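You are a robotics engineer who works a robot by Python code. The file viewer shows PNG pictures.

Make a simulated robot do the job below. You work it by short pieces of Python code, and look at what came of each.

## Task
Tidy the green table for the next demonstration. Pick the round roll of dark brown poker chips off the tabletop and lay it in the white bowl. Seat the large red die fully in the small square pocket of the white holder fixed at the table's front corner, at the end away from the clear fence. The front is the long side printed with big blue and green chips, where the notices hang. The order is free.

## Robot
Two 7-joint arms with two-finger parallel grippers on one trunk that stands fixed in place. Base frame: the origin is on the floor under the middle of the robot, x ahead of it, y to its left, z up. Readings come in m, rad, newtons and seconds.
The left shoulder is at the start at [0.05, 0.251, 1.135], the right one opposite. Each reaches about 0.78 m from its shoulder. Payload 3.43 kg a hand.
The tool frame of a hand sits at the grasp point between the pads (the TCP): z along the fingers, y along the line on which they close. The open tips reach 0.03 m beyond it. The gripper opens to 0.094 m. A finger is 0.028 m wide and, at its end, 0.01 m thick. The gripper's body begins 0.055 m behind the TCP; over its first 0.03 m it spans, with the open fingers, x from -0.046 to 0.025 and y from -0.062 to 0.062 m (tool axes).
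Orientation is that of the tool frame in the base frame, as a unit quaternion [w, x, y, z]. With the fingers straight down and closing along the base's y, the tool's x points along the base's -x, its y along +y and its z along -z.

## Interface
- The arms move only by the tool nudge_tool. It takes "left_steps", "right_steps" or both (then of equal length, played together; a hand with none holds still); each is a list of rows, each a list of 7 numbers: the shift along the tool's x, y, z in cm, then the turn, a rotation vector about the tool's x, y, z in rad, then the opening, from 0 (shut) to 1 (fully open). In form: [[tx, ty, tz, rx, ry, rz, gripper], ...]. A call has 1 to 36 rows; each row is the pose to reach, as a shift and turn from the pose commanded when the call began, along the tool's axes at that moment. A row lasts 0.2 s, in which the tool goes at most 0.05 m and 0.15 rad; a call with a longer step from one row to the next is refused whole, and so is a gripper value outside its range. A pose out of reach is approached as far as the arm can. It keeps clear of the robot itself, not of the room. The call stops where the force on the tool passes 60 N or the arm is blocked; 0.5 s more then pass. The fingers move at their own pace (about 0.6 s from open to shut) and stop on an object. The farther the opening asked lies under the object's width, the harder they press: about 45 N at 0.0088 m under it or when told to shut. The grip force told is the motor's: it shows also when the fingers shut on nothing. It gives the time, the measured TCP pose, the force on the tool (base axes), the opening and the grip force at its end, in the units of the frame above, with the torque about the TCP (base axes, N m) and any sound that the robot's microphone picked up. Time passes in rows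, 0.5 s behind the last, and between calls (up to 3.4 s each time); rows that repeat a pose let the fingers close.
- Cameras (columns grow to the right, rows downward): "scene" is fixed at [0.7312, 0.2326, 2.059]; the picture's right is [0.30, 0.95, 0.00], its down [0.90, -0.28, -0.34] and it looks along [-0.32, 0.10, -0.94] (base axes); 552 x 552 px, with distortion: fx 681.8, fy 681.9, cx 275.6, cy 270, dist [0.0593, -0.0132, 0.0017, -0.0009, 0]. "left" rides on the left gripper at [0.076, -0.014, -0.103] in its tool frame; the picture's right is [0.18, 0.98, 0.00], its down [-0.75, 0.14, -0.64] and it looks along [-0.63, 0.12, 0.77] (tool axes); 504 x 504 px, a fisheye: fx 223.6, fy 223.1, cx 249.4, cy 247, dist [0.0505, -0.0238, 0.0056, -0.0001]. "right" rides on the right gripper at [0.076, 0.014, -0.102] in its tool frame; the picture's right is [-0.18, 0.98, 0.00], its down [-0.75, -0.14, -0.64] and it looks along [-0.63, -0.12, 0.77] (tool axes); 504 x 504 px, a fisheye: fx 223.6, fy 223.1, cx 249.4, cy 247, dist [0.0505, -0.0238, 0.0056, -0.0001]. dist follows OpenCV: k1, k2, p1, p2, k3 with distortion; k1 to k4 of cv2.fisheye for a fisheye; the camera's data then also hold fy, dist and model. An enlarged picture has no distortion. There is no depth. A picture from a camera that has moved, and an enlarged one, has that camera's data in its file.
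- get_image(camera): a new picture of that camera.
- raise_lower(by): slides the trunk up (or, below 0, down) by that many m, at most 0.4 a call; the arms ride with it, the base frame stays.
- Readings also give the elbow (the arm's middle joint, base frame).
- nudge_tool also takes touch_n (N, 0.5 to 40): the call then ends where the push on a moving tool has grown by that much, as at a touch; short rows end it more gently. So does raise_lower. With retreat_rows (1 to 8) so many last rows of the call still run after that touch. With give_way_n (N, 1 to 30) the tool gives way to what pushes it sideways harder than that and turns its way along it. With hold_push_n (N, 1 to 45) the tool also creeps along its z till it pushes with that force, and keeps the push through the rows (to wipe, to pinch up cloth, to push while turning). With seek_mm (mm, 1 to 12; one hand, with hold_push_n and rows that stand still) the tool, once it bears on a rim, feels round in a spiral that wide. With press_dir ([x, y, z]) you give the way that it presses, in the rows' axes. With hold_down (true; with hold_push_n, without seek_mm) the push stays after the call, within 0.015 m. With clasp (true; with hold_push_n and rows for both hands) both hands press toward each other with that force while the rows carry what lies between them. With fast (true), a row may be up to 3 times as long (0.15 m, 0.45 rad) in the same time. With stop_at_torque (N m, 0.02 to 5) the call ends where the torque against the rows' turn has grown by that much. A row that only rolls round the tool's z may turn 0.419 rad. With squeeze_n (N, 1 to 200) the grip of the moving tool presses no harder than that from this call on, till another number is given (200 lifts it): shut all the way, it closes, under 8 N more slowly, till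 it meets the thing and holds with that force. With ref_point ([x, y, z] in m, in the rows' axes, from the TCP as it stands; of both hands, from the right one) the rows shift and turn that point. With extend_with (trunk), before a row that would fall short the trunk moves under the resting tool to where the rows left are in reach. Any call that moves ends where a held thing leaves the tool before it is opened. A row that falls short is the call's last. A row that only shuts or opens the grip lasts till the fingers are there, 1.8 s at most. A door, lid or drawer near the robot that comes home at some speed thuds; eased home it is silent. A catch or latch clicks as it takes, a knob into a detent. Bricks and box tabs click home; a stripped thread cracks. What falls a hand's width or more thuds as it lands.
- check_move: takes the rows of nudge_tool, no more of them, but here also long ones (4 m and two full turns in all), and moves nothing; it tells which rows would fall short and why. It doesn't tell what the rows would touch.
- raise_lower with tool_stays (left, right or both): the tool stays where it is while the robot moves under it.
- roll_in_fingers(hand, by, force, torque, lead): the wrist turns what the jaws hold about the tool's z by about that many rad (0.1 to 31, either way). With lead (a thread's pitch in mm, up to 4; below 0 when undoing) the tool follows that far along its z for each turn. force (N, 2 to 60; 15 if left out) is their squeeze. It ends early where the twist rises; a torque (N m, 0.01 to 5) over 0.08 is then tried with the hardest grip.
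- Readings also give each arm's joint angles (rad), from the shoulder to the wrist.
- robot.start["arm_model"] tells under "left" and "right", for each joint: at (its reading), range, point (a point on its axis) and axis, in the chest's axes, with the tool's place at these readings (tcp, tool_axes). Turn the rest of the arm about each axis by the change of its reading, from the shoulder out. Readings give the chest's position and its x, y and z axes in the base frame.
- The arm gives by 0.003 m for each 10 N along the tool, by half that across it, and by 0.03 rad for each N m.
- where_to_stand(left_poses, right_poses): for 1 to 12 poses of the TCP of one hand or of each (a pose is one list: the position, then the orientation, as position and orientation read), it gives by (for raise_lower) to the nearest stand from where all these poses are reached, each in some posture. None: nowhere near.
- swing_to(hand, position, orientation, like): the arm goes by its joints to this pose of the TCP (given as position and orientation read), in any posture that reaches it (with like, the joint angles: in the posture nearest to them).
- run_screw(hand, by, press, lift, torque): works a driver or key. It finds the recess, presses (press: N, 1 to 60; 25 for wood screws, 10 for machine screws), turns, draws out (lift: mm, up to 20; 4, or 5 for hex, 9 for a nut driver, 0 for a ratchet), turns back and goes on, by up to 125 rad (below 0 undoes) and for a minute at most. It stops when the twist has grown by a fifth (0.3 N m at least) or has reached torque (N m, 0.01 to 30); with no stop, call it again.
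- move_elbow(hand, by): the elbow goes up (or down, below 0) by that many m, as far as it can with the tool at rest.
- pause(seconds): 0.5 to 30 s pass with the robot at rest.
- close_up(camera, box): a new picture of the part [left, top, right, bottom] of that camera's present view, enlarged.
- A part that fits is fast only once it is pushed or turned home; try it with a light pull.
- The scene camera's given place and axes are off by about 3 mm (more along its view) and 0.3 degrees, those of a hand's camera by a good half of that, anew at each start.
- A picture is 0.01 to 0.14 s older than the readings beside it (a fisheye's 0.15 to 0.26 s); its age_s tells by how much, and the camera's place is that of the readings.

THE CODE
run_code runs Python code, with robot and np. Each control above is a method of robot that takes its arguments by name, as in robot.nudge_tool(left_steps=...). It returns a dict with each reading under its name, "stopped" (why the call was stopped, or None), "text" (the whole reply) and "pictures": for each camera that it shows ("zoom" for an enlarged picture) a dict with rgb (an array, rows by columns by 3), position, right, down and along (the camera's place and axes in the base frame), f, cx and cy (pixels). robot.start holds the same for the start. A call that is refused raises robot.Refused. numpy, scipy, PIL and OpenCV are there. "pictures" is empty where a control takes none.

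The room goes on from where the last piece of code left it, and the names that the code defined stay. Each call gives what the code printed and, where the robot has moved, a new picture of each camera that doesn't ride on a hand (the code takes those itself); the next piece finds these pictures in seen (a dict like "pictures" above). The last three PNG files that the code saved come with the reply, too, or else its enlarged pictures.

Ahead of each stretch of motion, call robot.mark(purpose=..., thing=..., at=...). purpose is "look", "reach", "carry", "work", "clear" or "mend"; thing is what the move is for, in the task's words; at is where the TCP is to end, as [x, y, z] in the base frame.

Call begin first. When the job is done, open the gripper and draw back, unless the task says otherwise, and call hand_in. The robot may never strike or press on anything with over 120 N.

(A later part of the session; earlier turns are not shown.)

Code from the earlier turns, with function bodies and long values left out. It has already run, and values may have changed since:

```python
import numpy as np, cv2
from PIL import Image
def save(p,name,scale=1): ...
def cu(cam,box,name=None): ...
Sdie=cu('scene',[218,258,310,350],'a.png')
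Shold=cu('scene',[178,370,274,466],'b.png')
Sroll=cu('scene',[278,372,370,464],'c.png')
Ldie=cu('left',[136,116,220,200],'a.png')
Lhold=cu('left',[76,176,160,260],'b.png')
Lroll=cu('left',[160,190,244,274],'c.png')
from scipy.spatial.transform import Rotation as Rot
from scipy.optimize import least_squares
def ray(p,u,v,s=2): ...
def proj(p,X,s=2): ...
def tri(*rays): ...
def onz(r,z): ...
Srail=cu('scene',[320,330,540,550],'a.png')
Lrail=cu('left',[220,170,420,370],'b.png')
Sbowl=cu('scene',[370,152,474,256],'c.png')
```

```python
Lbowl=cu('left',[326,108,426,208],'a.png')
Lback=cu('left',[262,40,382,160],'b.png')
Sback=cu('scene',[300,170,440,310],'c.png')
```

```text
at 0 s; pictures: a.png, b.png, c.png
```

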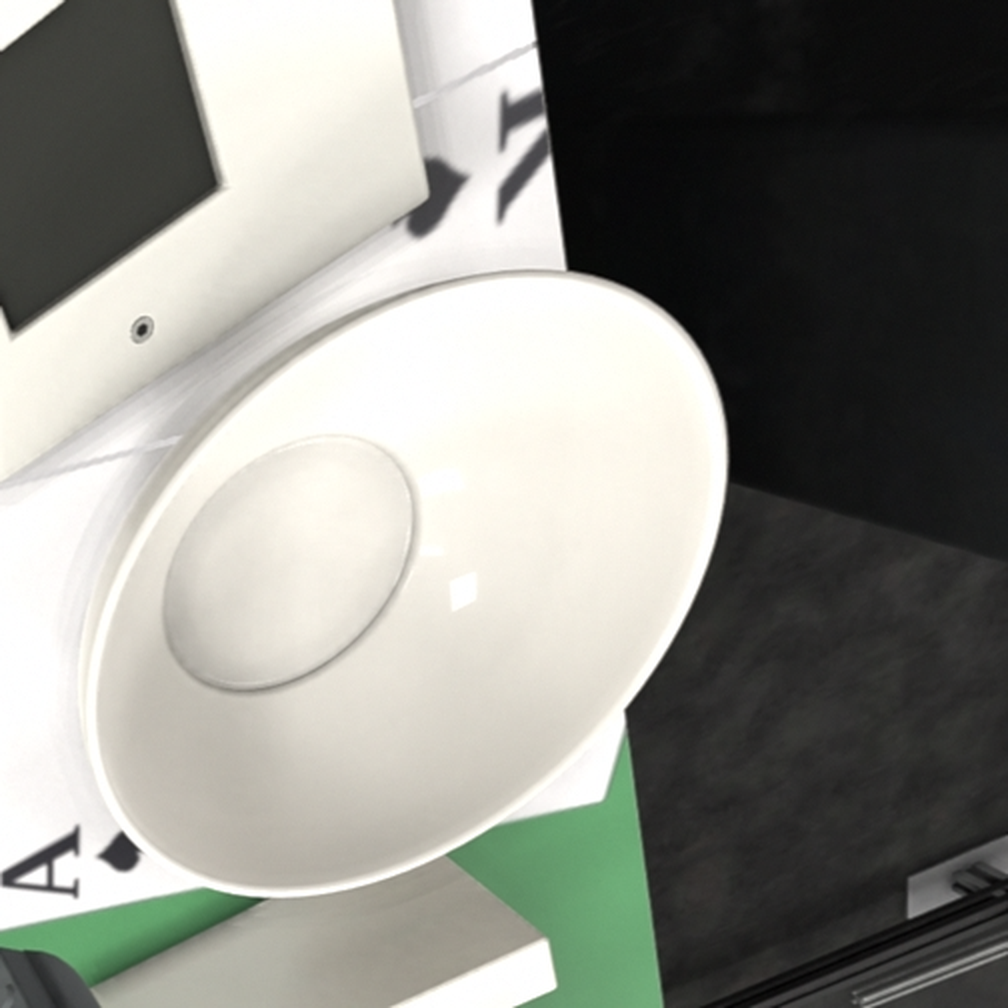

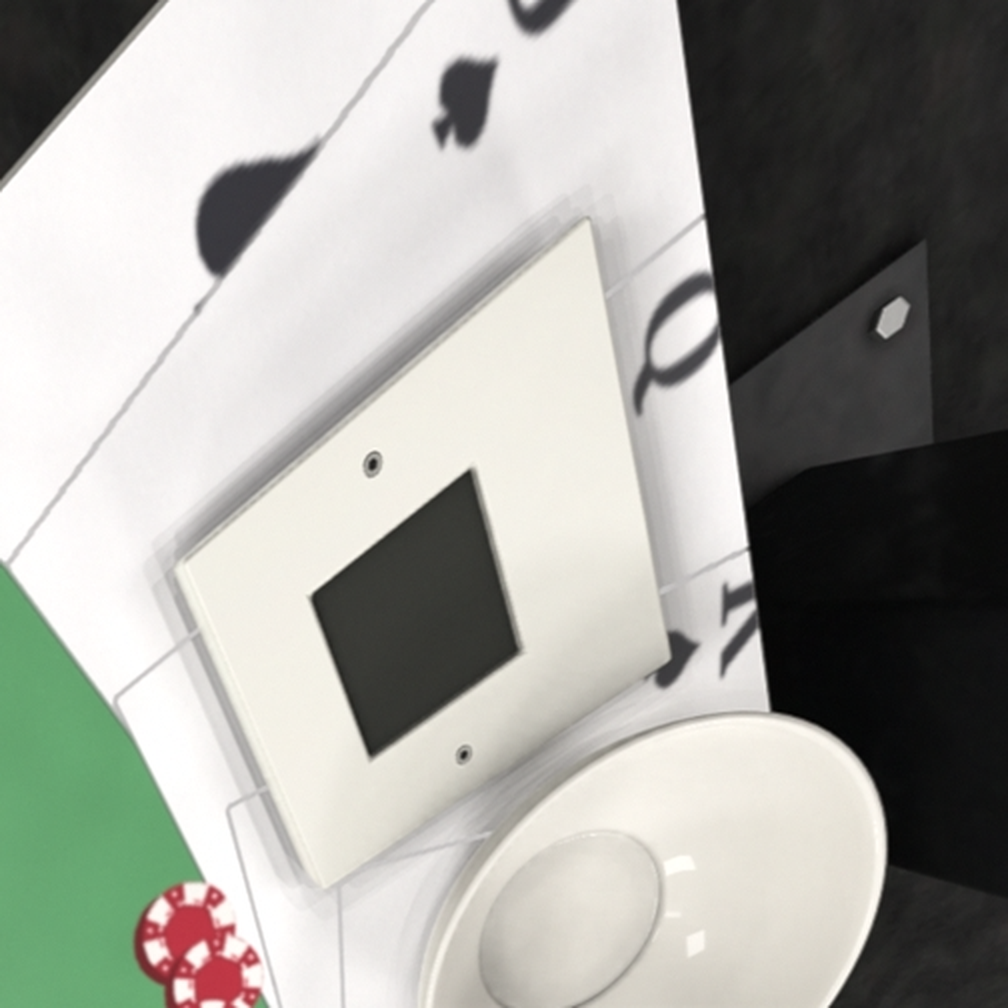

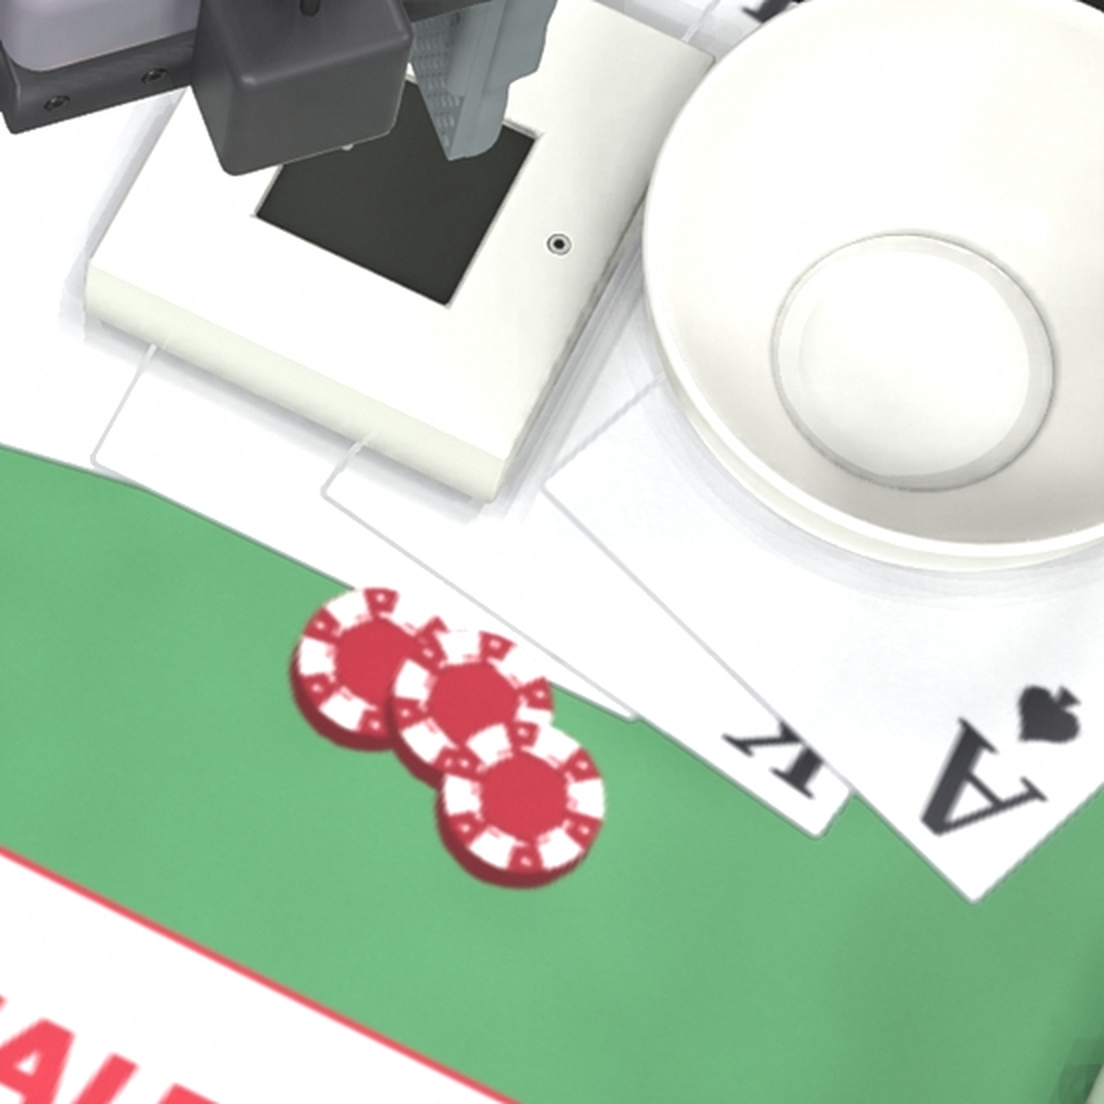

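```python
obs={}
def add(n,cam,p,u,v,w=1.0): obs.setdefault(n,[]).append((cam,p,u,v,w))
def both(n,ps,us,pl,ul,w=1.0): add(n,'S',ps,*us,w); add(n,'L0',pl,*ul,w)
both('pip1',Sdie,(451,426),Ldie,(484,540))
both('pip2',Sdie,(628,607),Ldie,(589,753))
both('t_H1',Sdie,(788,518),Ldie,(814,594),.4)
both('t_H2',Sdie,(873,407),Ldie,(908,545),.4)
both('t_chip1',Sdie,(286,334),Ldie,(453,233),.4)
both('t_chip2',Sdie,(53,637),Ldie,(197,398),.4)
both('screw1',Shold,(296,412),Lhold,(543,542))
both('pc1',Shold,(485,320),Lhold,(668,541),.6)
both('pc2',Shold,(315,626),Lhold,(553,636),.6)
both('t_reddot',Sroll,(715,1054),Lroll,(467,931),.6)
both('bscrew',Sback,(559,243),Lback,(463,754))
both('bp1',Sback,(448,305),Lback,(371,758),.6)
both('bp2',Sback,(257,216),Lback,(311,596),.6)
both('bp3',Sback,(540,134),Lback,(522,651),.6)
both('t_card1',Sback,(974,902),Lrail,(414,193),.5)
both('t_card2',Sback,(819,836),Lrail,(380,138),.5)
both('t_chip3',Sback,(524,797),Lrail,(280,58),.5)
both('rscrew',Srail,(550,121),Lrail,(250,456))
both('bolt',Sbowl,(942,256),Lback,(893,317),.5)
def corr(p,dt,dr):
    q=dict(p); R=Rot.from_rotvec(dr).as_matrix()
    M=np.stack([p['right'],p['down'],p['along']],1)
    U,_,Vt=np.linalg.svd(M); M=U@Vt
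    q['position']=p['position']+M@dt
    M2=M@R
    q['right'],q['down'],q['along']=M2[:,0],M2[:,1],M2[:,2]
    return q
CAM={}
def bundle(verbose=True):
    names=[n for n in obs if len(obs[n])>1]; cams=sorted({o[0] for n in names for o in obs[n] if o[0]!='S'})
    X0=np.array([tri(*[ray(o[1],o[2],o[3]) for o in obs[n]])[0] for n in names])
    nc=12+6*len(cams)
    def cp(x,c):
        if c=='S': return x[0:3],x[3:6]
        i=12+6*cams.index(c); return x[6:9]+x[i:i+3],x[9:12]+x[i+3:i+6]
    def res(x):
        X=x[nc:-1].reshape(-1,3); r=[]
        for n,P in zip(names,X):
            for c,p,u,v,w in obs[n]:
                r+=list((proj(corr(p,*cp(x,c)),P)[0]-[u,v])*w/1.0)
            if n.startswith('t_'): r.append((P[2]-x[-1])/0.0002)
        r+=list(x[0:3]/[.003,.003,.005])+list(x[3:6]/.0052)+list(x[6:9]/.0018)+list(x[9:12]/.003)
        for i in range(len(cams)):
            r+=list(x[12+6*i:15+6*i]/.0005)+list(x[15+6*i:18+6*i]/.002)
        return np.array(r)
    x0=np.concatenate([np.zeros(nc),X0.ravel(),[.855]])
    s=least_squares(res,x0,x_scale=1e-3,loss='soft_l1',f_scale=2)
    x=s.x; C=np.linalg.inv(s.jac.T@s.jac); sd=np.sqrt(np.diag(C))
    CAM['S']=cp(x,'S'); CAM['L']=(x[6:9],x[9:12])
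    for c in cams: CAM[c]=cp(x,c)
    PT=dict(zip(names,x[nc:-1].reshape(-1,3)))
    if verbose:
        print('S',x[:6],'L',x[6:12],'table',x[-1],sd[-1],'cost',s.cost)
        for c in cams: print(c,x[12+6*cams.index(c):18+6*cams.index(c)])
        for i,n in enumerate(names): print(n,PT[n],sd[nc+3*i:nc+3*i+3],[np.round(proj(corr(o[1],*CAM[o[0]]),PT[n])[0]-o[2:4],1).tolist() for o in obs[n]])
    return PT,x[-1]
PT,zt=bundle()
```

```text
S [ 0.0018 -0.0027 -0.0019  0.002   0.0071 -0.003 ] L [-0.0009 -0.0001  0.0006  0.0001  0.0004  0.0019] table 0.8639936536167077 0.003413260581123182 cost 5.225345556689188
L0 [-0.0001 -0.      0.      0.0001  0.0002  0.0008]
pip1 [0.3645 0.3207 0.9099] [0.002  0.0022 0.0032] [[0.1, 0.0], [-0.1, -0.0]]
pip2 [0.3989 0.3374 0.9101] [0.002  0.0022 0.0032] [[-0.0, -0.0], [0.0, 0.0]]
t_H1 [0.3791 0.3693 0.864 ] [0.002  0.0022 0.0034] [[0.7, -1.2], [-1.5, 1.1]]
t_H2 [0.3662 0.387  0.864 ] [0.002  0.0022 0.0034] [[0.2, 0.4], [0.0, -0.6]]
t_chip1 [0.3284 0.3042 0.864 ] [0.002  0.0023 0.0034] [[1.4, 1.3], [-0.7, -1.6]]
t_chip2 [0.3645 0.2563 0.864 ] [0.0021 0.0024 0.0034] [[-1.0, 0.7], [1.5, -0.6]]
screw1 [0.5243 0.1808 0.8929] [0.0024 0.0026 0.0033] [[-0.1, -0.0], [0.1, 0.1]]
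pc1 [0.5193 0.2109 0.8918] [0.0024 0.0025 0.0033] [[-1.0, -0.3], [1.3, 0.8]]
pc2 [0.555  0.1753 0.8915] [0.0025 0.0026 0.0033] [[0.5, 0.1], [-0.7, -0.4]]
t_reddot [0.674 0.372 0.864] [0.0029 0.0025 0.0034] [[0.1, -0.1], [-0.2, 0.3]]
bscrew [0.2475 0.5827 0.8948] [0.0021 0.0025 0.0035] [[-0.1, 0.1], [0.2, 0.0]]
bp1 [0.2544 0.5523 0.8934] [0.0021 0.0024 0.0037] [[0.4, -0.2], [-0.7, -0.2]]
bp2 [0.2181 0.5165 0.8917] [0.0021 0.0024 0.0038] [[0.0, -0.0], [-0.0, -0.0]]
bp3 [0.2183 0.5886 0.8938] [0.0021 0.0026 0.0038] [[-0.1, 0.1], [0.2, 0.0]]
t_card1 [0.4247 0.6269 0.864 ] [0.0022 0.0027 0.0034] [[0.2, -0.1], [-0.4, -0.1]]
t_card2 [0.3985 0.5977 0.864 ] [0.0022 0.0026 0.0034] [[-0.4, 0.1], [0.8, 0.6]]
t_chip3 [0.3687 0.5343 0.864 ] [0.0021 0.0024 0.0034] [[-0.3, -0.2], [0.4, 0.7]]
rscrew [0.5602 0.565  0.9424] [0.0024 0.0025 0.0031] [[0.4, -0.2], [-0.7, -0.2]]
bolt [-0.1014  1.1427  0.0507] [0.0081 0.0113 0.021 ] [[-0.1, 0.1], [0.3, -0.0]]
at 0 s; pictures: none, as the robot has not moved
```

```python
def cS(p): return corr(p,*CAM['S'])
def cL(p,c='L0'): return corr(p,*CAM.get(c,CAM['L']))
def show(): pass
zd=PT['pip1'][2]
def square(P):
    P=np.array(P); c=P.mean(0); e=[P[(i+1)%4]-P[i] for i in range(4)]
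    return c,[round(float(np.linalg.norm(x)),4) for x in e],[round(float(np.degrees(np.arctan2(x[1],x[0]))),2) for x in e]
print('die',square([onz(ray(cS(Sdie),*uv),zd) for uv in [(387,366),(702,376),(694,671),(377,661)]]))
zh=PT['screw1'][2]
print('pocket',square([onz(ray(cS(Shold),*uv),zh-.001) for uv in [(486,320),(785,481),(620,792),(316,625)]]))
print('holder',square([onz(ray(cS(Shold),*uv),zh) for uv in [(409,45),(1055,388),(704,1076),(37,707)]]))
# roll
for uv in [(558,302),(798,429),(543,958),(298,827)]: print(onz(ray(cS(Sroll),*uv),zt+.02))
print('roll',square([onz(ray(cS(Sroll),*uv),zt+.02) for uv in [(558,302),(798,429),(543,958),(298,827)]]))
print('roll end centre',onz(ray(cL(Lroll),580,708),zt+.02))
# bowl
def fitcircle(sets,x0):
    def res(x):
        r=[]
        for p,pts in sets:
            for uv in pts:
                P=onz(ray(p,*uv),x[2]); r.append(np.hypot(*(P[:2]-x[:2]))-x[3])
        return r
    s=least_squares(res,x0); return s.x,np.abs(s.fun).max()
print('rim',fitcircle([(cS(Sbowl),[(530,153),(125,520),(220,273),(822,250),(975,490),(580,941),(900,805),(250,785)]),(cL(Lbowl),[(540,270),(728,460),(625,710),(300,897),(85,710),(700,345),(450,856)])],[.3,.66,.93,.07]))
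print('bottom',fitcircle([(cS(Sbowl),[(475,505),(300,665),(680,690),(500,852),(600,548),(370,800)]),(cL(Lbowl),[(330,435),(418,520),(245,690),(164,605),(350,640)])],[.3,.66,.87,.03]))
Ssign=cu('scene',[285,318,377,410],'a.png')
```

```text
die (array([0.3819, 0.3291, 0.9099]), [0.0467, 0.0455, 0.0464, 0.0455], [70.97, -18.76, -109.01, 161.62])
pocket (array([0.5551, 0.2112, 0.8919]), [0.0504, 0.0504, 0.0508, 0.0503], [44.92, -44.78, -135.17, 134.77])
holder (array([0.5545, 0.2114, 0.8929]), [0.1094, 0.1101, 0.1108, 0.1098], [45.02, -44.29, -135.11, 135.02])
[0.5699 0.3822 0.884 ]
[0.5971 0.4091 0.884 ]
[0.6556 0.3511 0.884 ]
[0.6286 0.324  0.884 ]
roll (array([0.6128, 0.3666, 0.884 ]), [0.0382, 0.0824, 0.0383, 0.0827], [44.69, -44.76, -134.93, 135.21])
roll end centre [0.5828 0.3955 0.884 ]
rim (array([0.2941, 0.6599, 0.9338, 0.0743]), np.float64(0.0014585278669066726))
bottom (array([0.2937, 0.6607, 0.874 , 0.034 ]), np.float64(0.001032838450636335))
at 0 s; pictures: a.png
```

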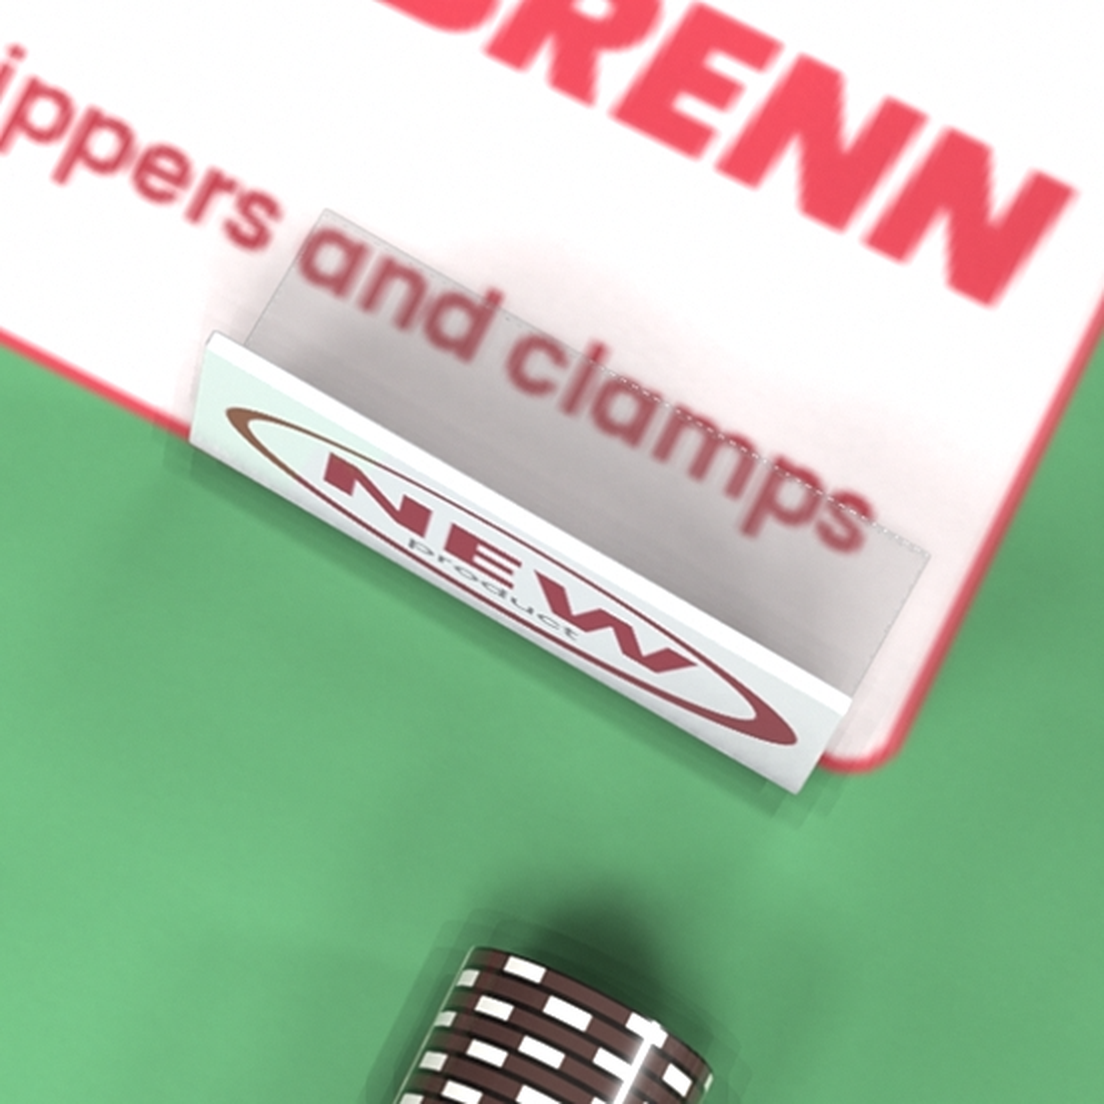

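```python
print('sign',tri(ray(cS(Ssign),213,337),ray(cL(Lroll),420,397)),tri(ray(cS(Ssign),850,705),ray(cL(Lroll),784,791)))
print('rail hi',tri(ray(cS(Srail),470,222),ray(cL(Lrail),170,475)))
def enh(p,lo,hi,name,s=2):
    a=cv2.GaussianBlur(p['rgb'].astype(np.float32),(0,0),1.2); a=np.clip((a-lo)/(hi-lo),0,1)*255
    Image.fromarray(a.astype(np.uint8)).resize((a.shape[1]*s,a.shape[0]*s),Image.LANCZOS).save(name)
enh(Shold,40,90,'a.png'); enh(Lhold,40,100,'b.png')
def Rdown(yaw):
    return Rot.from_euler('z',yaw,degrees=True)*Rot.from_quat([0,1,0,0])
def wxyz(R): q=R.as_quat(); return [q[3],q[0],q[1],q[2]]
def fromwxyz(q): return Rot.from_quat([q[1],q[2],q[3],q[0]])
poses=[[.382,.329,.925]+wxyz(Rdown(-19)),[.555,.211,.925]+wxyz(Rdown(-45)),[.613,.367,.90]+wxyz(Rdown(-45)),[.294,.66,.91]+wxyz(Rdown(-20)),[.294,.66,1.05]+wxyz(Rdown(-20))]
print(robot.where_to_stand(left_poses=[list(map(float,p)) for p in poses])['text'])
cur={'p':np.array(robot.start['left_position']),'R':fromwxyz(robot.start['left_orientation'])}
def row(p,R,g,c=None):
    c=c or cur
    return [*map(float,c['R'].inv().apply(np.array(p)-c['p'])*100),*map(float,(c['R'].inv()*R).as_rotvec()),float(g)]
seq=[([.382,.329,1.0],-19),([.382,.329,.925],-19),([.382,.329,.99],-19),([.555,.211,.99],-45),([.555,.211,.925],-45),([.555,.211,.99],-45),([.613,.367,.99],-45),([.613,.367,.90],-45),([.613,.367,1.03],-45),([.294,.66,1.03],-20),([.294,.66,.91],-20)]
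print(robot.check_move(left_steps=[row(p,Rdown(y),1) for p,y in seq])['text'])
```

```text
sign (array([0.483 , 0.3693, 0.9255]), [0.0, 0.0]) (array([0.5593, 0.4381, 0.9257]), [0.0, 0.0])
rail hi (array([0.584 , 0.526 , 0.9424]), [0.0012, 0.0012])
by: None
left hand would fall short: row 4, 5, 6, 7, 8, 9 (row 4: joint 1, 2 at its end (1 is at the shoulder); short by 0.041 m and 0.087 rad; another posture of the arm reaches the last pose; with extend_with the robot looks for a place from which the rows are in reach)
at 0 s; pictures: scene, a.png, b.png
```

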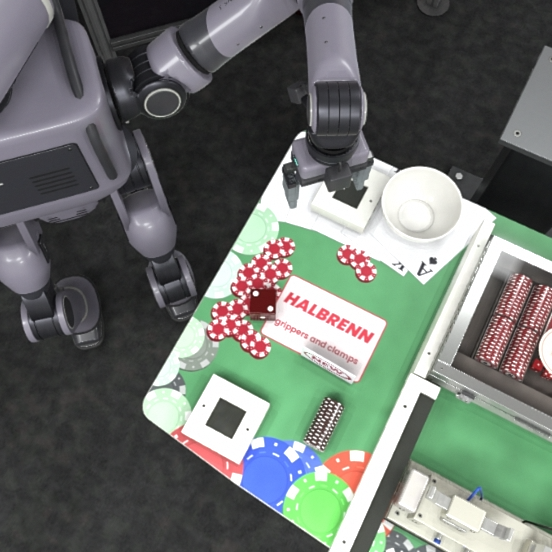

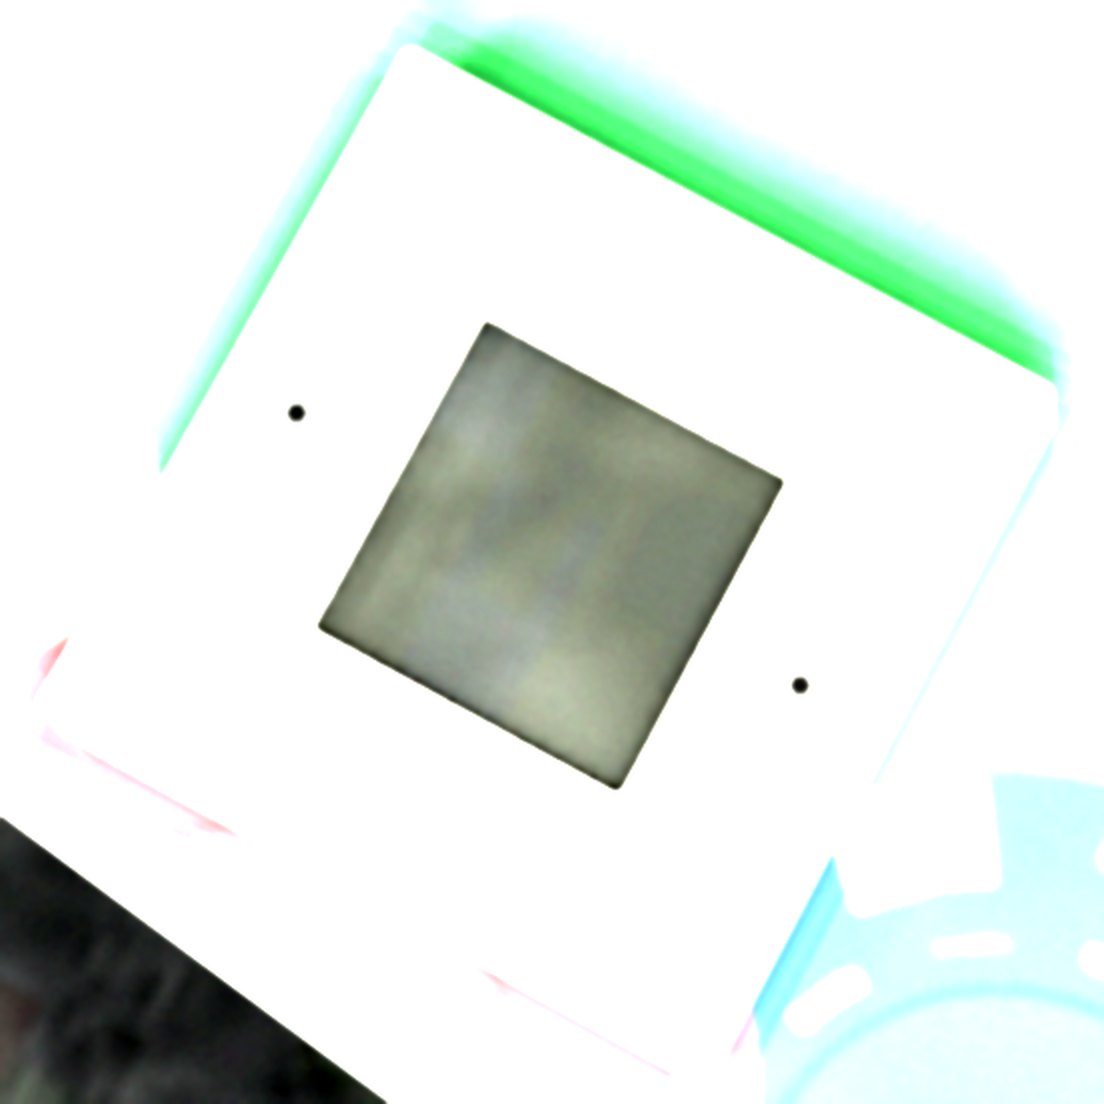

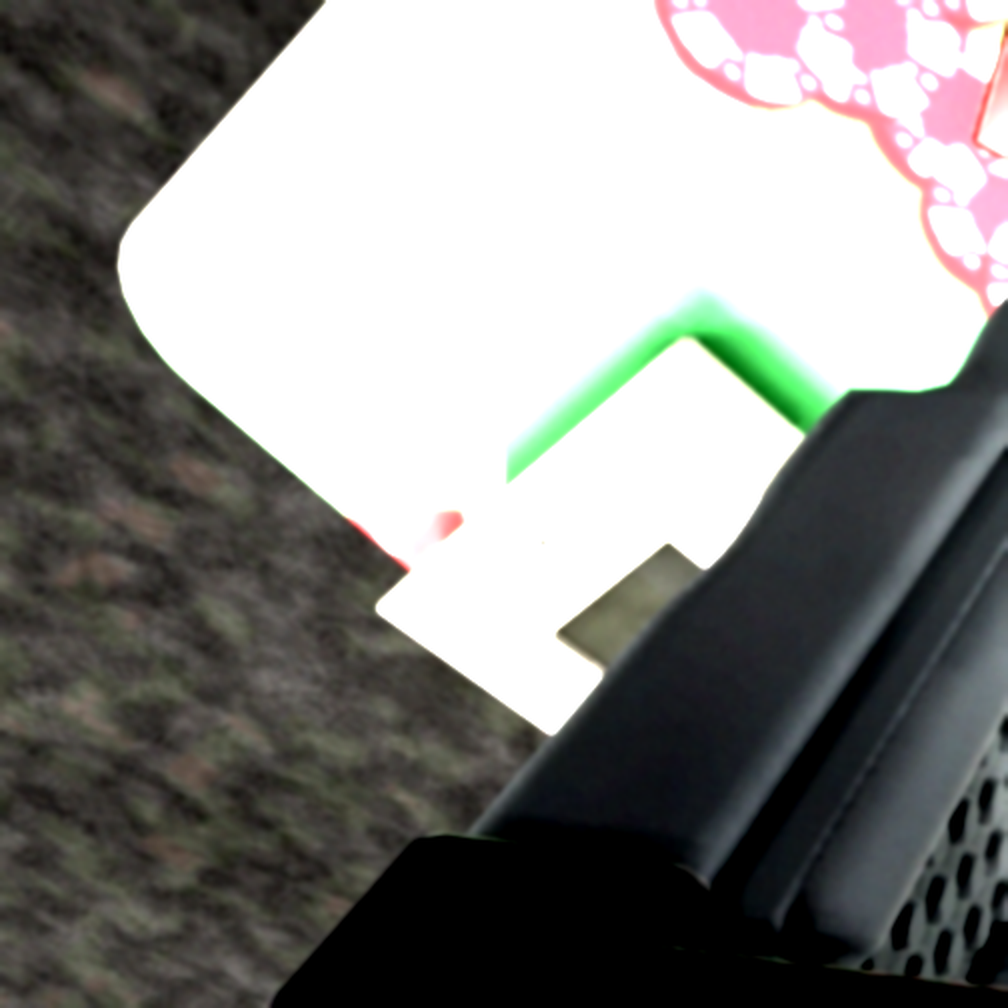

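```python
AM=robot.start['arm_model']['left']
q0=np.array(AM['at']); lim=np.array(AM['range']); JP=np.array(AM['point']); JA=np.array(AM['axis']); JA/=np.linalg.norm(JA,axis=1)[:,None]
chest=np.array(robot.start['chest position'])
def fk(q,ch=None,full=False):
    ch=chest if ch is None else ch
    R=np.eye(3);t=np.zeros(3);pts=[]
    for i in range(7):
        Ri=Rot.from_rotvec(JA[i]*(q[i]-q0[i])).as_matrix()
        pts.append(R@JP[i]+t+ch)
        t=t+R@(JP[i]-Ri@JP[i]); R=R@Ri
    p=R@np.array(AM['tcp'])+t+ch; Rt=Rot.from_matrix(R@np.array(AM['tool_axes']).T)
    return (p,Rt,np.array(pts)) if full else (p,Rt)
def ik(p,R,qi,ez=None,ch=None):
    def res(q):
        pp,RR,pts=fk(q,ch,True)
        r=list((pp-p)*100)+list((RR*R.inv()).as_rotvec()*30)+list((q-qi)*0.02)
        if ez is not None: r.append((pts[3,2]-ez)*10)
        return r
    s=least_squares(res,np.clip(qi,lim[:,0]+.011,lim[:,1]-.011),bounds=(lim[:,0]+.01,lim[:,1]-.01))
    pp,RR,pts=fk(s.x,ch,True)
    return s.x,np.linalg.norm(pp-p),pts[3]
print(fk(q0)[0],wxyz(fk(q0)[1]))
for name,p,y in [('predie',[.382,.329,1.0],-19),('die',[.382,.329,.92],-19),('prehold',[.555,.211,.99],-45),('hold',[.555,.211,.945],-45),('preroll',[.613,.367,.97],-45),('roll',[.613,.367,.90],-45),('prebowl',[.294,.66,1.02],-20),('bowl',[.294,.66,.915],-20)]:
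    for ez in (1.0,1.08,1.16):
        q,e,el=ik(np.array(p),Rdown(y),np.array([1.0,.8,-1.0,1.5,1.5,-1.7,.3]),ez)
        q2,e2,el2=ik(np.array(p),Rdown(y),np.array([1.0,.8,1.0,1.5,1.5,-1.7,.3]),ez)
        if e2<e: q,e,el=q2,e2,el2
        print(name,ez,np.round(q,2),round(e,4),el)
for p in poses: print(p[:3],robot.where_to_stand(left_poses=[list(map(float,p))])['text'])
```

```text
[0.3139 0.4459 1.1692] [np.float64(0.0008499967519588797), np.float64(-0.0013499948413464473), np.float64(0.9999987262589234), np.float64(-4.9999808938810895e-05)]
predie 1.0 [ 1.04  1.08 -0.73  2.02  1.5  -2.    0.49] 0.0007 [0.1883 0.508  1.0709]
predie 1.08 [ 1.1   1.1  -0.8   2.02  1.52 -1.97  0.49] 0.0 [0.1867 0.511  1.08  ]
predie 1.16 [ 1.79  1.21 -1.63  2.02  1.7  -1.67  0.48] 0.0 [0.1705 0.5233 1.1599]
die 1.0 [ 0.63  0.96 -0.47  2.03  1.21 -1.99  0.38] 0.0 [0.1688 0.4897 1.    ]
die 1.08 [ 1.06  1.18 -1.06  2.03  1.42 -1.69  0.47] 0.0 [0.1677 0.5201 1.08  ]
die 1.16 [ 1.83  1.2  -1.97  2.03  1.59 -1.4   0.49] 0.0 [0.1732 0.522  1.1599]
prehold 1.0 [ 1.29  0.37 -0.85  1.18  1.05 -2.   -0.19] 0.0006 [0.3248 0.3464 1.0687]
prehold 1.08 [ 1.33  0.4  -0.94  1.18  1.14 -1.95 -0.16] 0.0 [0.3247 0.3535 1.08  ]
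prehold 1.16 [ 1.66  0.5  -1.58  1.18  1.63 -1.64 -0.1 ] 0.0 [0.3194 0.3767 1.16  ]
hold 1.0 [ 1.13  0.32 -0.71  1.19  0.86 -2.   -0.26] 0.0003 [0.316  0.3326 1.0273]
hold 1.08 [ 1.34  0.46 -1.15  1.19  1.25 -1.78 -0.13] 0.0 [0.3189 0.3679 1.08  ]
hold 1.16 [ 1.68  0.5  -1.76  1.19  1.71 -1.47 -0.1 ] 0.0 [0.3196 0.3763 1.16  ]
preroll 1.0 [ 1.33  0.2   0.05  0.58  0.   -1.9  -0.99] 0.0019 [0.3375 0.3108 1.0834]
preroll 1.08 [ 1.35  0.2   0.04  0.54  0.01 -1.89 -0.98] 0.0002 [0.3384 0.3113 1.089 ]
preroll 1.16 [ 1.68  0.46 -1.82  0.53  1.79 -1.56 -0.72] 0.0 [0.3243 0.3655 1.1599]
roll 1.0 [ 1.22  0.19  0.07  0.54  0.   -1.77 -0.99] 0.0013 [0.3307 0.3094 1.0528]
roll 1.08 [ 1.33  0.4  -0.88  0.51  0.94 -1.65 -0.78] 0.0 [0.3248 0.3532 1.0799]
roll 1.16 [ 1.71  0.35 -2.56  0.51  2.48 -1.28 -0.83] 0.0001 [0.3329 0.3427 1.1564]
prebowl 1.0 [ 2.87  1.74 -2.38  1.36  1.28 -2.   -0.72] 0.0009 [0.0536 0.5472 1.0945]
prebowl 1.08 [ 2.87  1.74 -2.38  1.35  1.28 -2.   -0.71] 0.0001 [0.0537 0.5474 1.0957]
prebowl 1.16 [ 1.03  1.72 -0.88  1.35  1.61 -1.74 -0.68] 0.0 [0.0324 0.5484 1.16  ]
bowl 1.0 [-0.    1.06  0.62  1.38  0.9  -1.99 -0.85] 0.0 [0.066  0.5173 1.    ]
bowl 1.08 [-0.59  1.34  0.75  1.38  1.35 -1.67 -0.69] 0.0 [0.0306 0.5443 1.0799]
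bowl 1.16 [ 0.87  1.73 -1.11  1.38  1.71 -1.37 -0.68] 0.0 [0.0334 0.5485 1.16  ]
[0.382, 0.329, 0.925] by: 0.0
[0.555, 0.211, 0.925] by: 0.0
[0.613, 0.367, 0.9] by: None
[0.294, 0.66, 0.91] by: 0.0
[0.294, 0.66, 1.05] by: 0.0
at 0 s; pictures: scene
```

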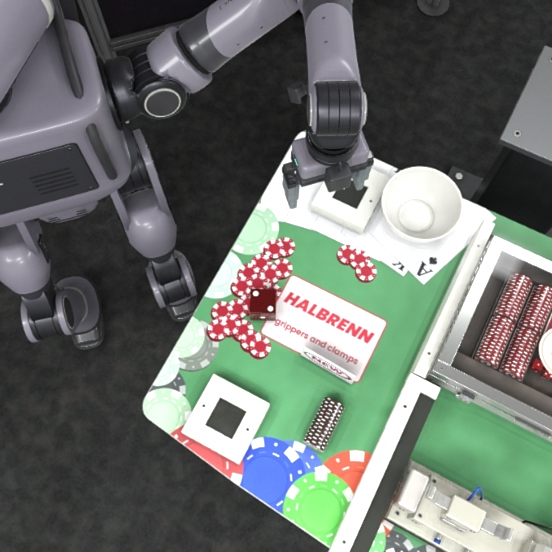

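```python
pre=np.array([.382,.329,1.0])
for ez in (1.09,1.11,1.13):
    qg,e,el=ik(pre,Rdown(-19),np.array([1.2,1.1,-.9,2.02,1.52,-1.9,.49]),ez)
    print(qg,el)
    for s in np.linspace(0,1,9):
        p,R,pts=fk(q0+(qg-q0)*s,full=True); print('  ',p,R.apply([0,0,1]),pts[3])
ax=np.array([1,-1,0])/np.sqrt(2)
for tilt in (5,10,15,20):
    R=Rot.from_rotvec(ax*np.radians(tilt))*Rdown(-45)
    p=np.array([.613,.367,.877])-R.apply([0,0,.03])
    print(tilt,R.apply([0,0,1]),p,robot.where_to_stand(left_poses=[list(map(float,list(p)+wxyz(R))),list(map(float,list(p+[0,0,.08])+wxyz(R)))])['text'],ik(p,R,np.array([1.3,.4,-.9,.6,.9,-1.6,-.7]),1.08))
```

```text
[ 1.1605  1.129  -0.8818  2.0194  1.5477 -1.9268  0.4949] [0.1843 0.5141 1.09  ]
   [0.3139 0.4459 1.1692] [ 0.0017 -0.0001 -1.    ] [0.0399 0.5063 1.2898]
   [0.3056 0.4651 1.1391] [-0.0041 -0.0447 -0.999 ] [0.032  0.5242 1.2547]
   [0.3037 0.472  1.1065] [-0.0156 -0.0864 -0.9961] [0.0329 0.5375 1.2185]
   [0.3084 0.4673 1.0748] [-0.0304 -0.1188 -0.9925] [0.0424 0.5459 1.1834]
   [0.3187 0.4523 1.0468] [-0.0454 -0.1361 -0.9897] [0.0602 0.5493 1.1515]
   [0.3331 0.429  1.0246] [-0.056  -0.134  -0.9894] [0.0849 0.5477 1.1249]
   [0.3496 0.3993 1.0093] [-0.0562 -0.1101 -0.9923] [0.1151 0.5412 1.1051]
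   [0.3665 0.3653 1.0013] [-0.0396 -0.0646 -0.9971] [0.149  0.5299 1.0933]
   [0.382 0.329 1.   ] [-0.  0. -1.] [0.1843 0.5141 1.09  ]
[ 1.3103  1.1707 -1.0676  2.0194  1.5932 -1.8506  0.4949] [0.1798 0.519  1.11  ]
   [0.3139 0.4459 1.1692] [ 0.0017 -0.0001 -1.    ] [0.0399 0.5063 1.2898]
   [0.3049 0.4663 1.139 ] [ 0.0017 -0.0505 -0.9987] [0.0295 0.5238 1.2553]
   [0.3028 0.4734 1.1058] [-0.0054 -0.0986 -0.9951] [0.0287 0.5369 1.2196]
   [0.3078 0.4679 1.0734] [-0.0178 -0.137  -0.9904] [0.0375 0.5454 1.1854]
   [0.3189 0.4517 1.0452] [-0.0326 -0.1585 -0.9868] [0.0553 0.5492 1.1551]
   [0.3339 0.4271 1.0232] [-0.0451 -0.1575 -0.9865] [0.0804 0.5484 1.1309]
   [0.3507 0.3966 1.0085] [-0.0487 -0.1306 -0.9902] [0.1112 0.5429 1.1147]
   [0.3672 0.363  1.0011] [-0.0359 -0.0774 -0.9964] [0.1451 0.533  1.1075]
   [0.382 0.329 1.   ] [ 0.  0. -1.] [0.1798 0.519  1.11  ]
[ 1.4879  1.1988 -1.2802  2.0195  1.6369 -1.7761  0.4915] [0.1758 0.522  1.13  ]
   [0.3139 0.4459 1.1692] [ 0.0017 -0.0001 -1.    ] [0.0399 0.5063 1.2898]
   [0.3039 0.4678 1.1385] [ 0.008  -0.0581 -0.9983] [0.0266 0.5236 1.2553]
   [0.3017 0.4749 1.1042] [ 0.0057 -0.1147 -0.9934] [0.0243 0.5366 1.2194]
   [0.3074 0.4683 1.0709] [-0.0042 -0.1606 -0.987 ] [0.0328 0.5452 1.1854]
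   [0.3195 0.4502 1.0423] [-0.0191 -0.187  -0.9822] [0.051  0.5492 1.1563]
   [0.3353 0.4236 1.0208] [-0.0339 -0.187  -0.9818] [0.0771 0.5487 1.1346]
   [0.3523 0.3921 1.007 ] [-0.0412 -0.156  -0.9869] [0.1086 0.5439 1.1225]
   [0.3682 0.3594 1.0005] [-0.0324 -0.0929 -0.9951] [0.1425 0.5348 1.1208]
   [0.382 0.329 1.   ] [ 0.  0. -1.] [0.1758 0.522  1.13  ]
5 [ 0.0616  0.0616 -0.9962] [0.6112 0.3652 0.9069] by: None (array([ 1.3308,  0.5106, -1.0853,  0.7414,  1.0884, -1.6036, -0.6276]), np.float64(2.3842309623774367e-07), array([0.3125, 0.3817, 1.08  ]))
10 [ 0.1228  0.1228 -0.9848] [0.6093 0.3633 0.9065] by: 0.0 (array([ 1.3293,  0.5767, -1.1812,  0.8976,  1.1015, -1.5535, -0.5191]), np.float64(2.5589019046882215e-07), array([0.3036, 0.3984, 1.08  ]))
15 [ 0.183   0.183  -0.9659] [0.6075 0.3615 0.906 ] by: 0.0 (array([ 1.3271,  0.6236, -1.2427,  1.023 ,  1.0684, -1.5135, -0.4245]), np.float64(2.627831260378585e-07), array([0.2965, 0.4101, 1.08  ]))
20 [ 0.2418  0.2418 -0.9397] [0.6057 0.3597 0.9052] by: 0.0 (array([ 1.3255,  0.6586, -1.2933,  1.128 ,  1.0137, -1.4817, -0.3361]), np.float64(2.6986339946096015e-07), array([0.2908, 0.4186, 1.08  ]))
at 0 s; pictures: scene
```

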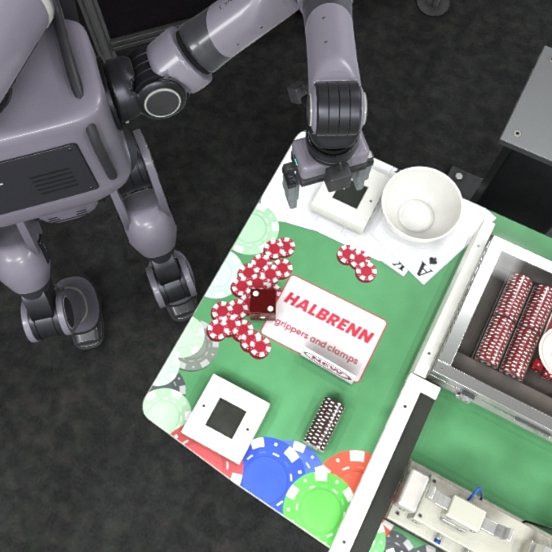

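```python
pre=np.array([.382,.329,.995])
qg,e,el=ik(pre,Rdown(-19),np.array([1.2,1.1,-.9,2.02,1.52,-1.9,.49]),1.10)
robot.mark(purpose='reach',thing='large red die',at=[.382,.329,.995])
r=robot.swing_to(hand='left',position=list(map(float,pre)),orientation=list(map(float,wxyz(Rdown(-19)))),like=list(map(float,qg)))
print(r['text'])
cur={'p':pre.copy(),'R':Rdown(-19)}
r=robot.get_image(camera='left'); L1=r['pictures']['left']; save(L1,'a.png',2)
def cu_at(cam,P,X,half,name=None):
    u,v=proj(P,X,1)[0]; return cu(cam,[int(u-half),int(v-half),int(u-half)+2*half,int(v-half)+2*half],name)
L1die=cu_at('left',L1,[.382,.329,.895],60,'b.png')
```

```text
t: 2.5
left_position: [0.3827, 0.3295, 0.9947]
left_orientation: [-0.001, 0.166, 0.986, 0.002]
left_force: [-0.5, 0.3, -0.3]
left_ft_torque: [0.02, 0.0, 0.01]
left_width: 0.0942
left_grip_force: 0.1
left_joint angles: [1.22, 1.147, -0.963, 2.019, 1.562, -1.895, 0.492]
left_elbow: [0.1812, 0.5183, 1.0924]
right_position: [0.4852, -0.362, 1.119]
right_orientation: [0.0, 0.001, 1.0, -0.001]
right_force: [-0.3, -0.3, 0.1]
right_ft_torque: [0.0, 0.01, -0.02]
right_width: 0.0939
right_grip_force: 0.1
right_joint angles: [2.122, 0.876, -1.834, 1.34, 1.873, -1.812, 0.454]
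right_elbow: [0.2264, -0.4679, 1.2326]
trunk travel left (down, up): [-0.35, 0.082]
chest position: [0.0004, 0.0001, 1.13]
chest axes: [[1.0, 0.0, -0.0001], [0.0, 1.0, 0.0], [0.0001, 0.0, 1.0]]
at 2 s; pictures: scene, a.png, b.png
```

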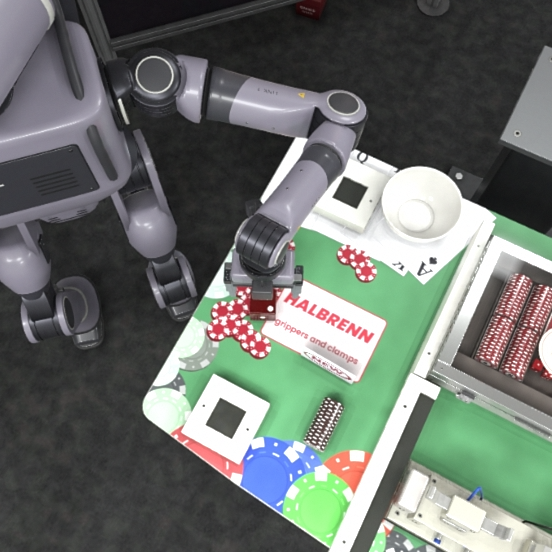

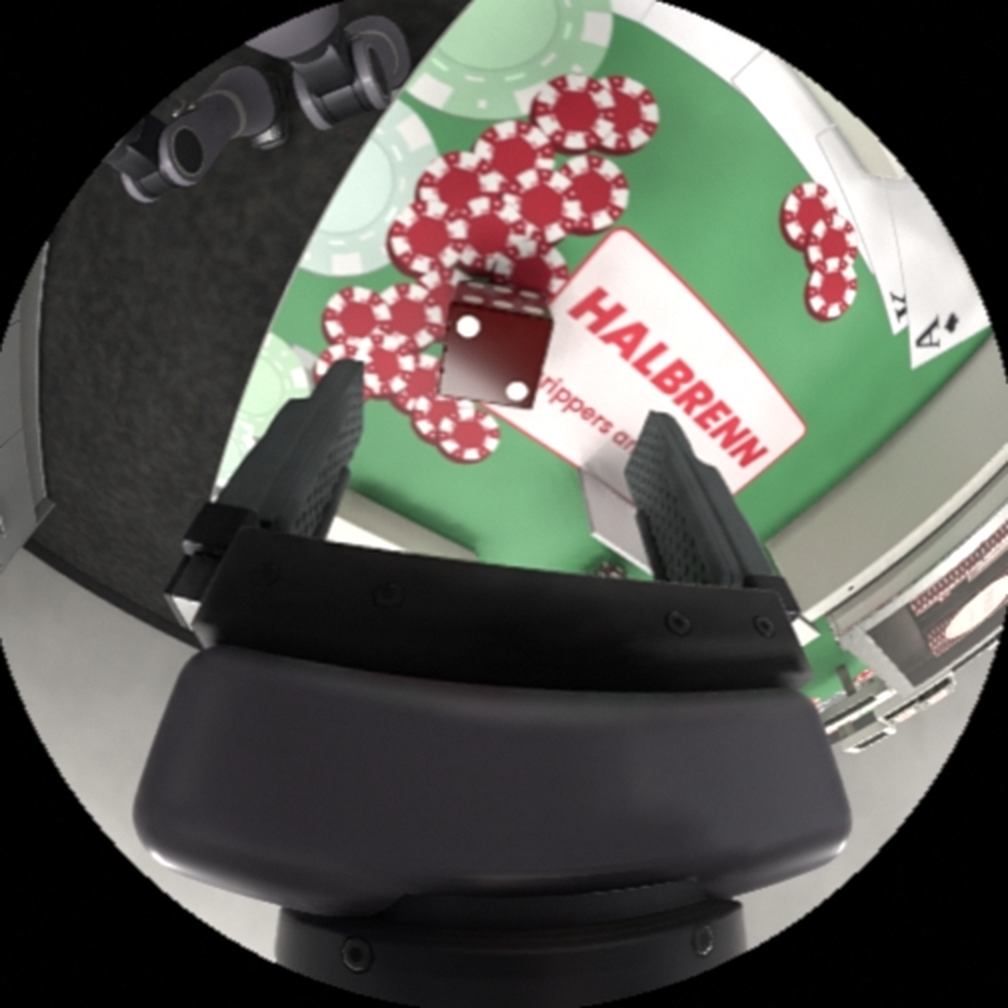

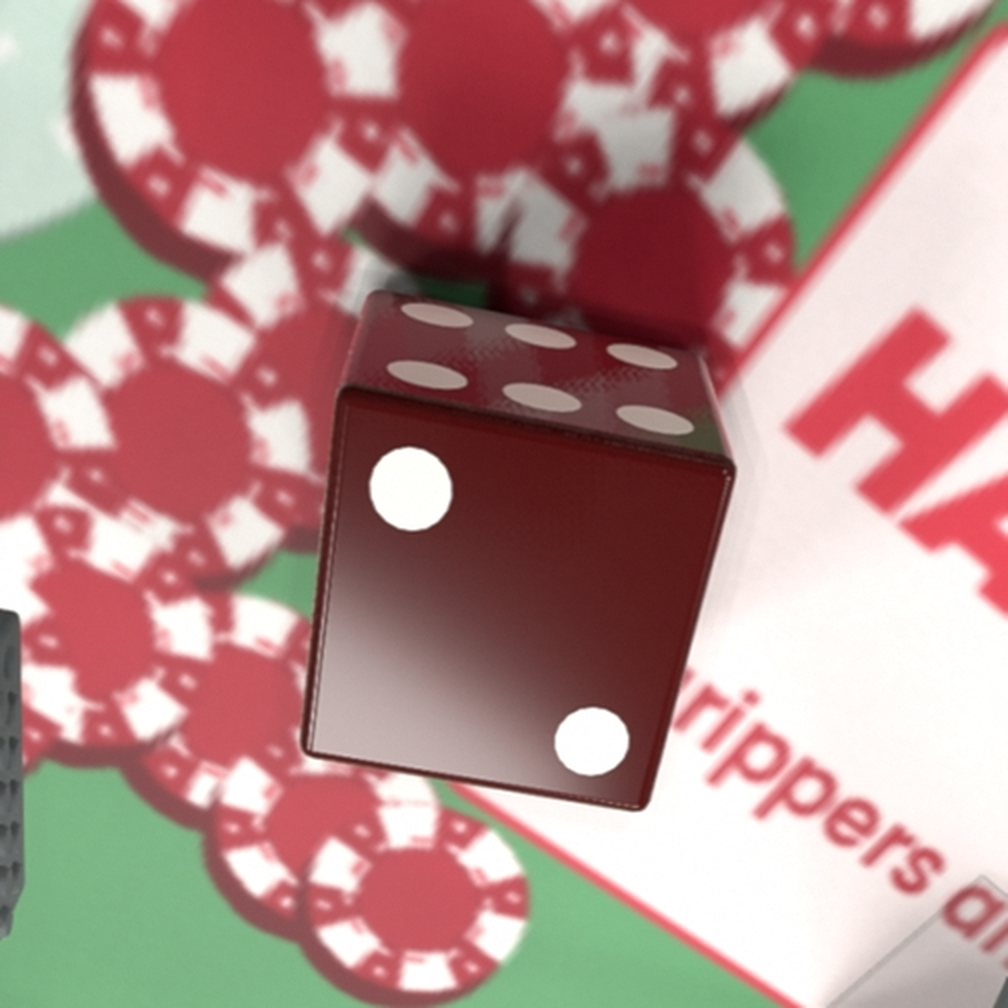

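```python
def blob(p,u,v,rad=60,thr=None,dark=False):
    a=p['rgb'].astype(float)[:,:,1]
    if dark: a=255-a
    u0,v0=int(u/2),int(v/2); r=rad//2
    sub=a[max(v0-r,0):v0+r+1,max(u0-r,0):u0+r+1]
    c=a[v0,u0]; t=thr if thr is not None else (c+np.percentile(sub,30))/2
    n,lab=cv2.connectedComponents((sub>t).astype(np.uint8))
    m=lab==lab[v0-max(v0-r,0),u0-max(u0-r,0)]
    yy,xx=np.nonzero(m)
    return ((xx.mean()+max(u0-r,0)+.5)*2,(yy.mean()+max(v0-r,0)+.5)*2)
for p,uv in [(L1die,(411,488)),(L1die,(591,741)),(Sdie,(451,426)),(Sdie,(628,607)),(Ldie,(484,540)),(Ldie,(589,753))]: print(uv,blob(p,*uv))
add('pip1','L1',L1die,*blob(L1die,411,488)); add('pip2','L1',L1die,*blob(L1die,591,741))
add('t_H1','L1',L1die,785,428,.3); add('t_H2','L1',L1die,917,310,.3)
L1card=cu('left',[390,110,480,200],'a.png')
L1f=cu('left',[150,150,350,300],'b.png')
L1rail=cu('left',[380,250,480,350],'c.png')
```

```text
(411, 488) (np.float64(410.87602688573566), np.float64(489.04480955937265))
(591, 741) (np.float64(591.4209466263846), np.float64(741.6686807653575))
(451, 426) (np.float64(451.1822916666667), np.float64(426.484375))
(628, 607) (np.float64(628.2025641025641), np.float64(607.8256410256411))
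(484, 540) (np.float64(483.9173166926677), np.float64(540.7628705148206))
(589, 753) (np.float64(589.3694029850747), np.float64(754.0074626865671))
at 2 s; pictures: a.png, b.png, c.png
```

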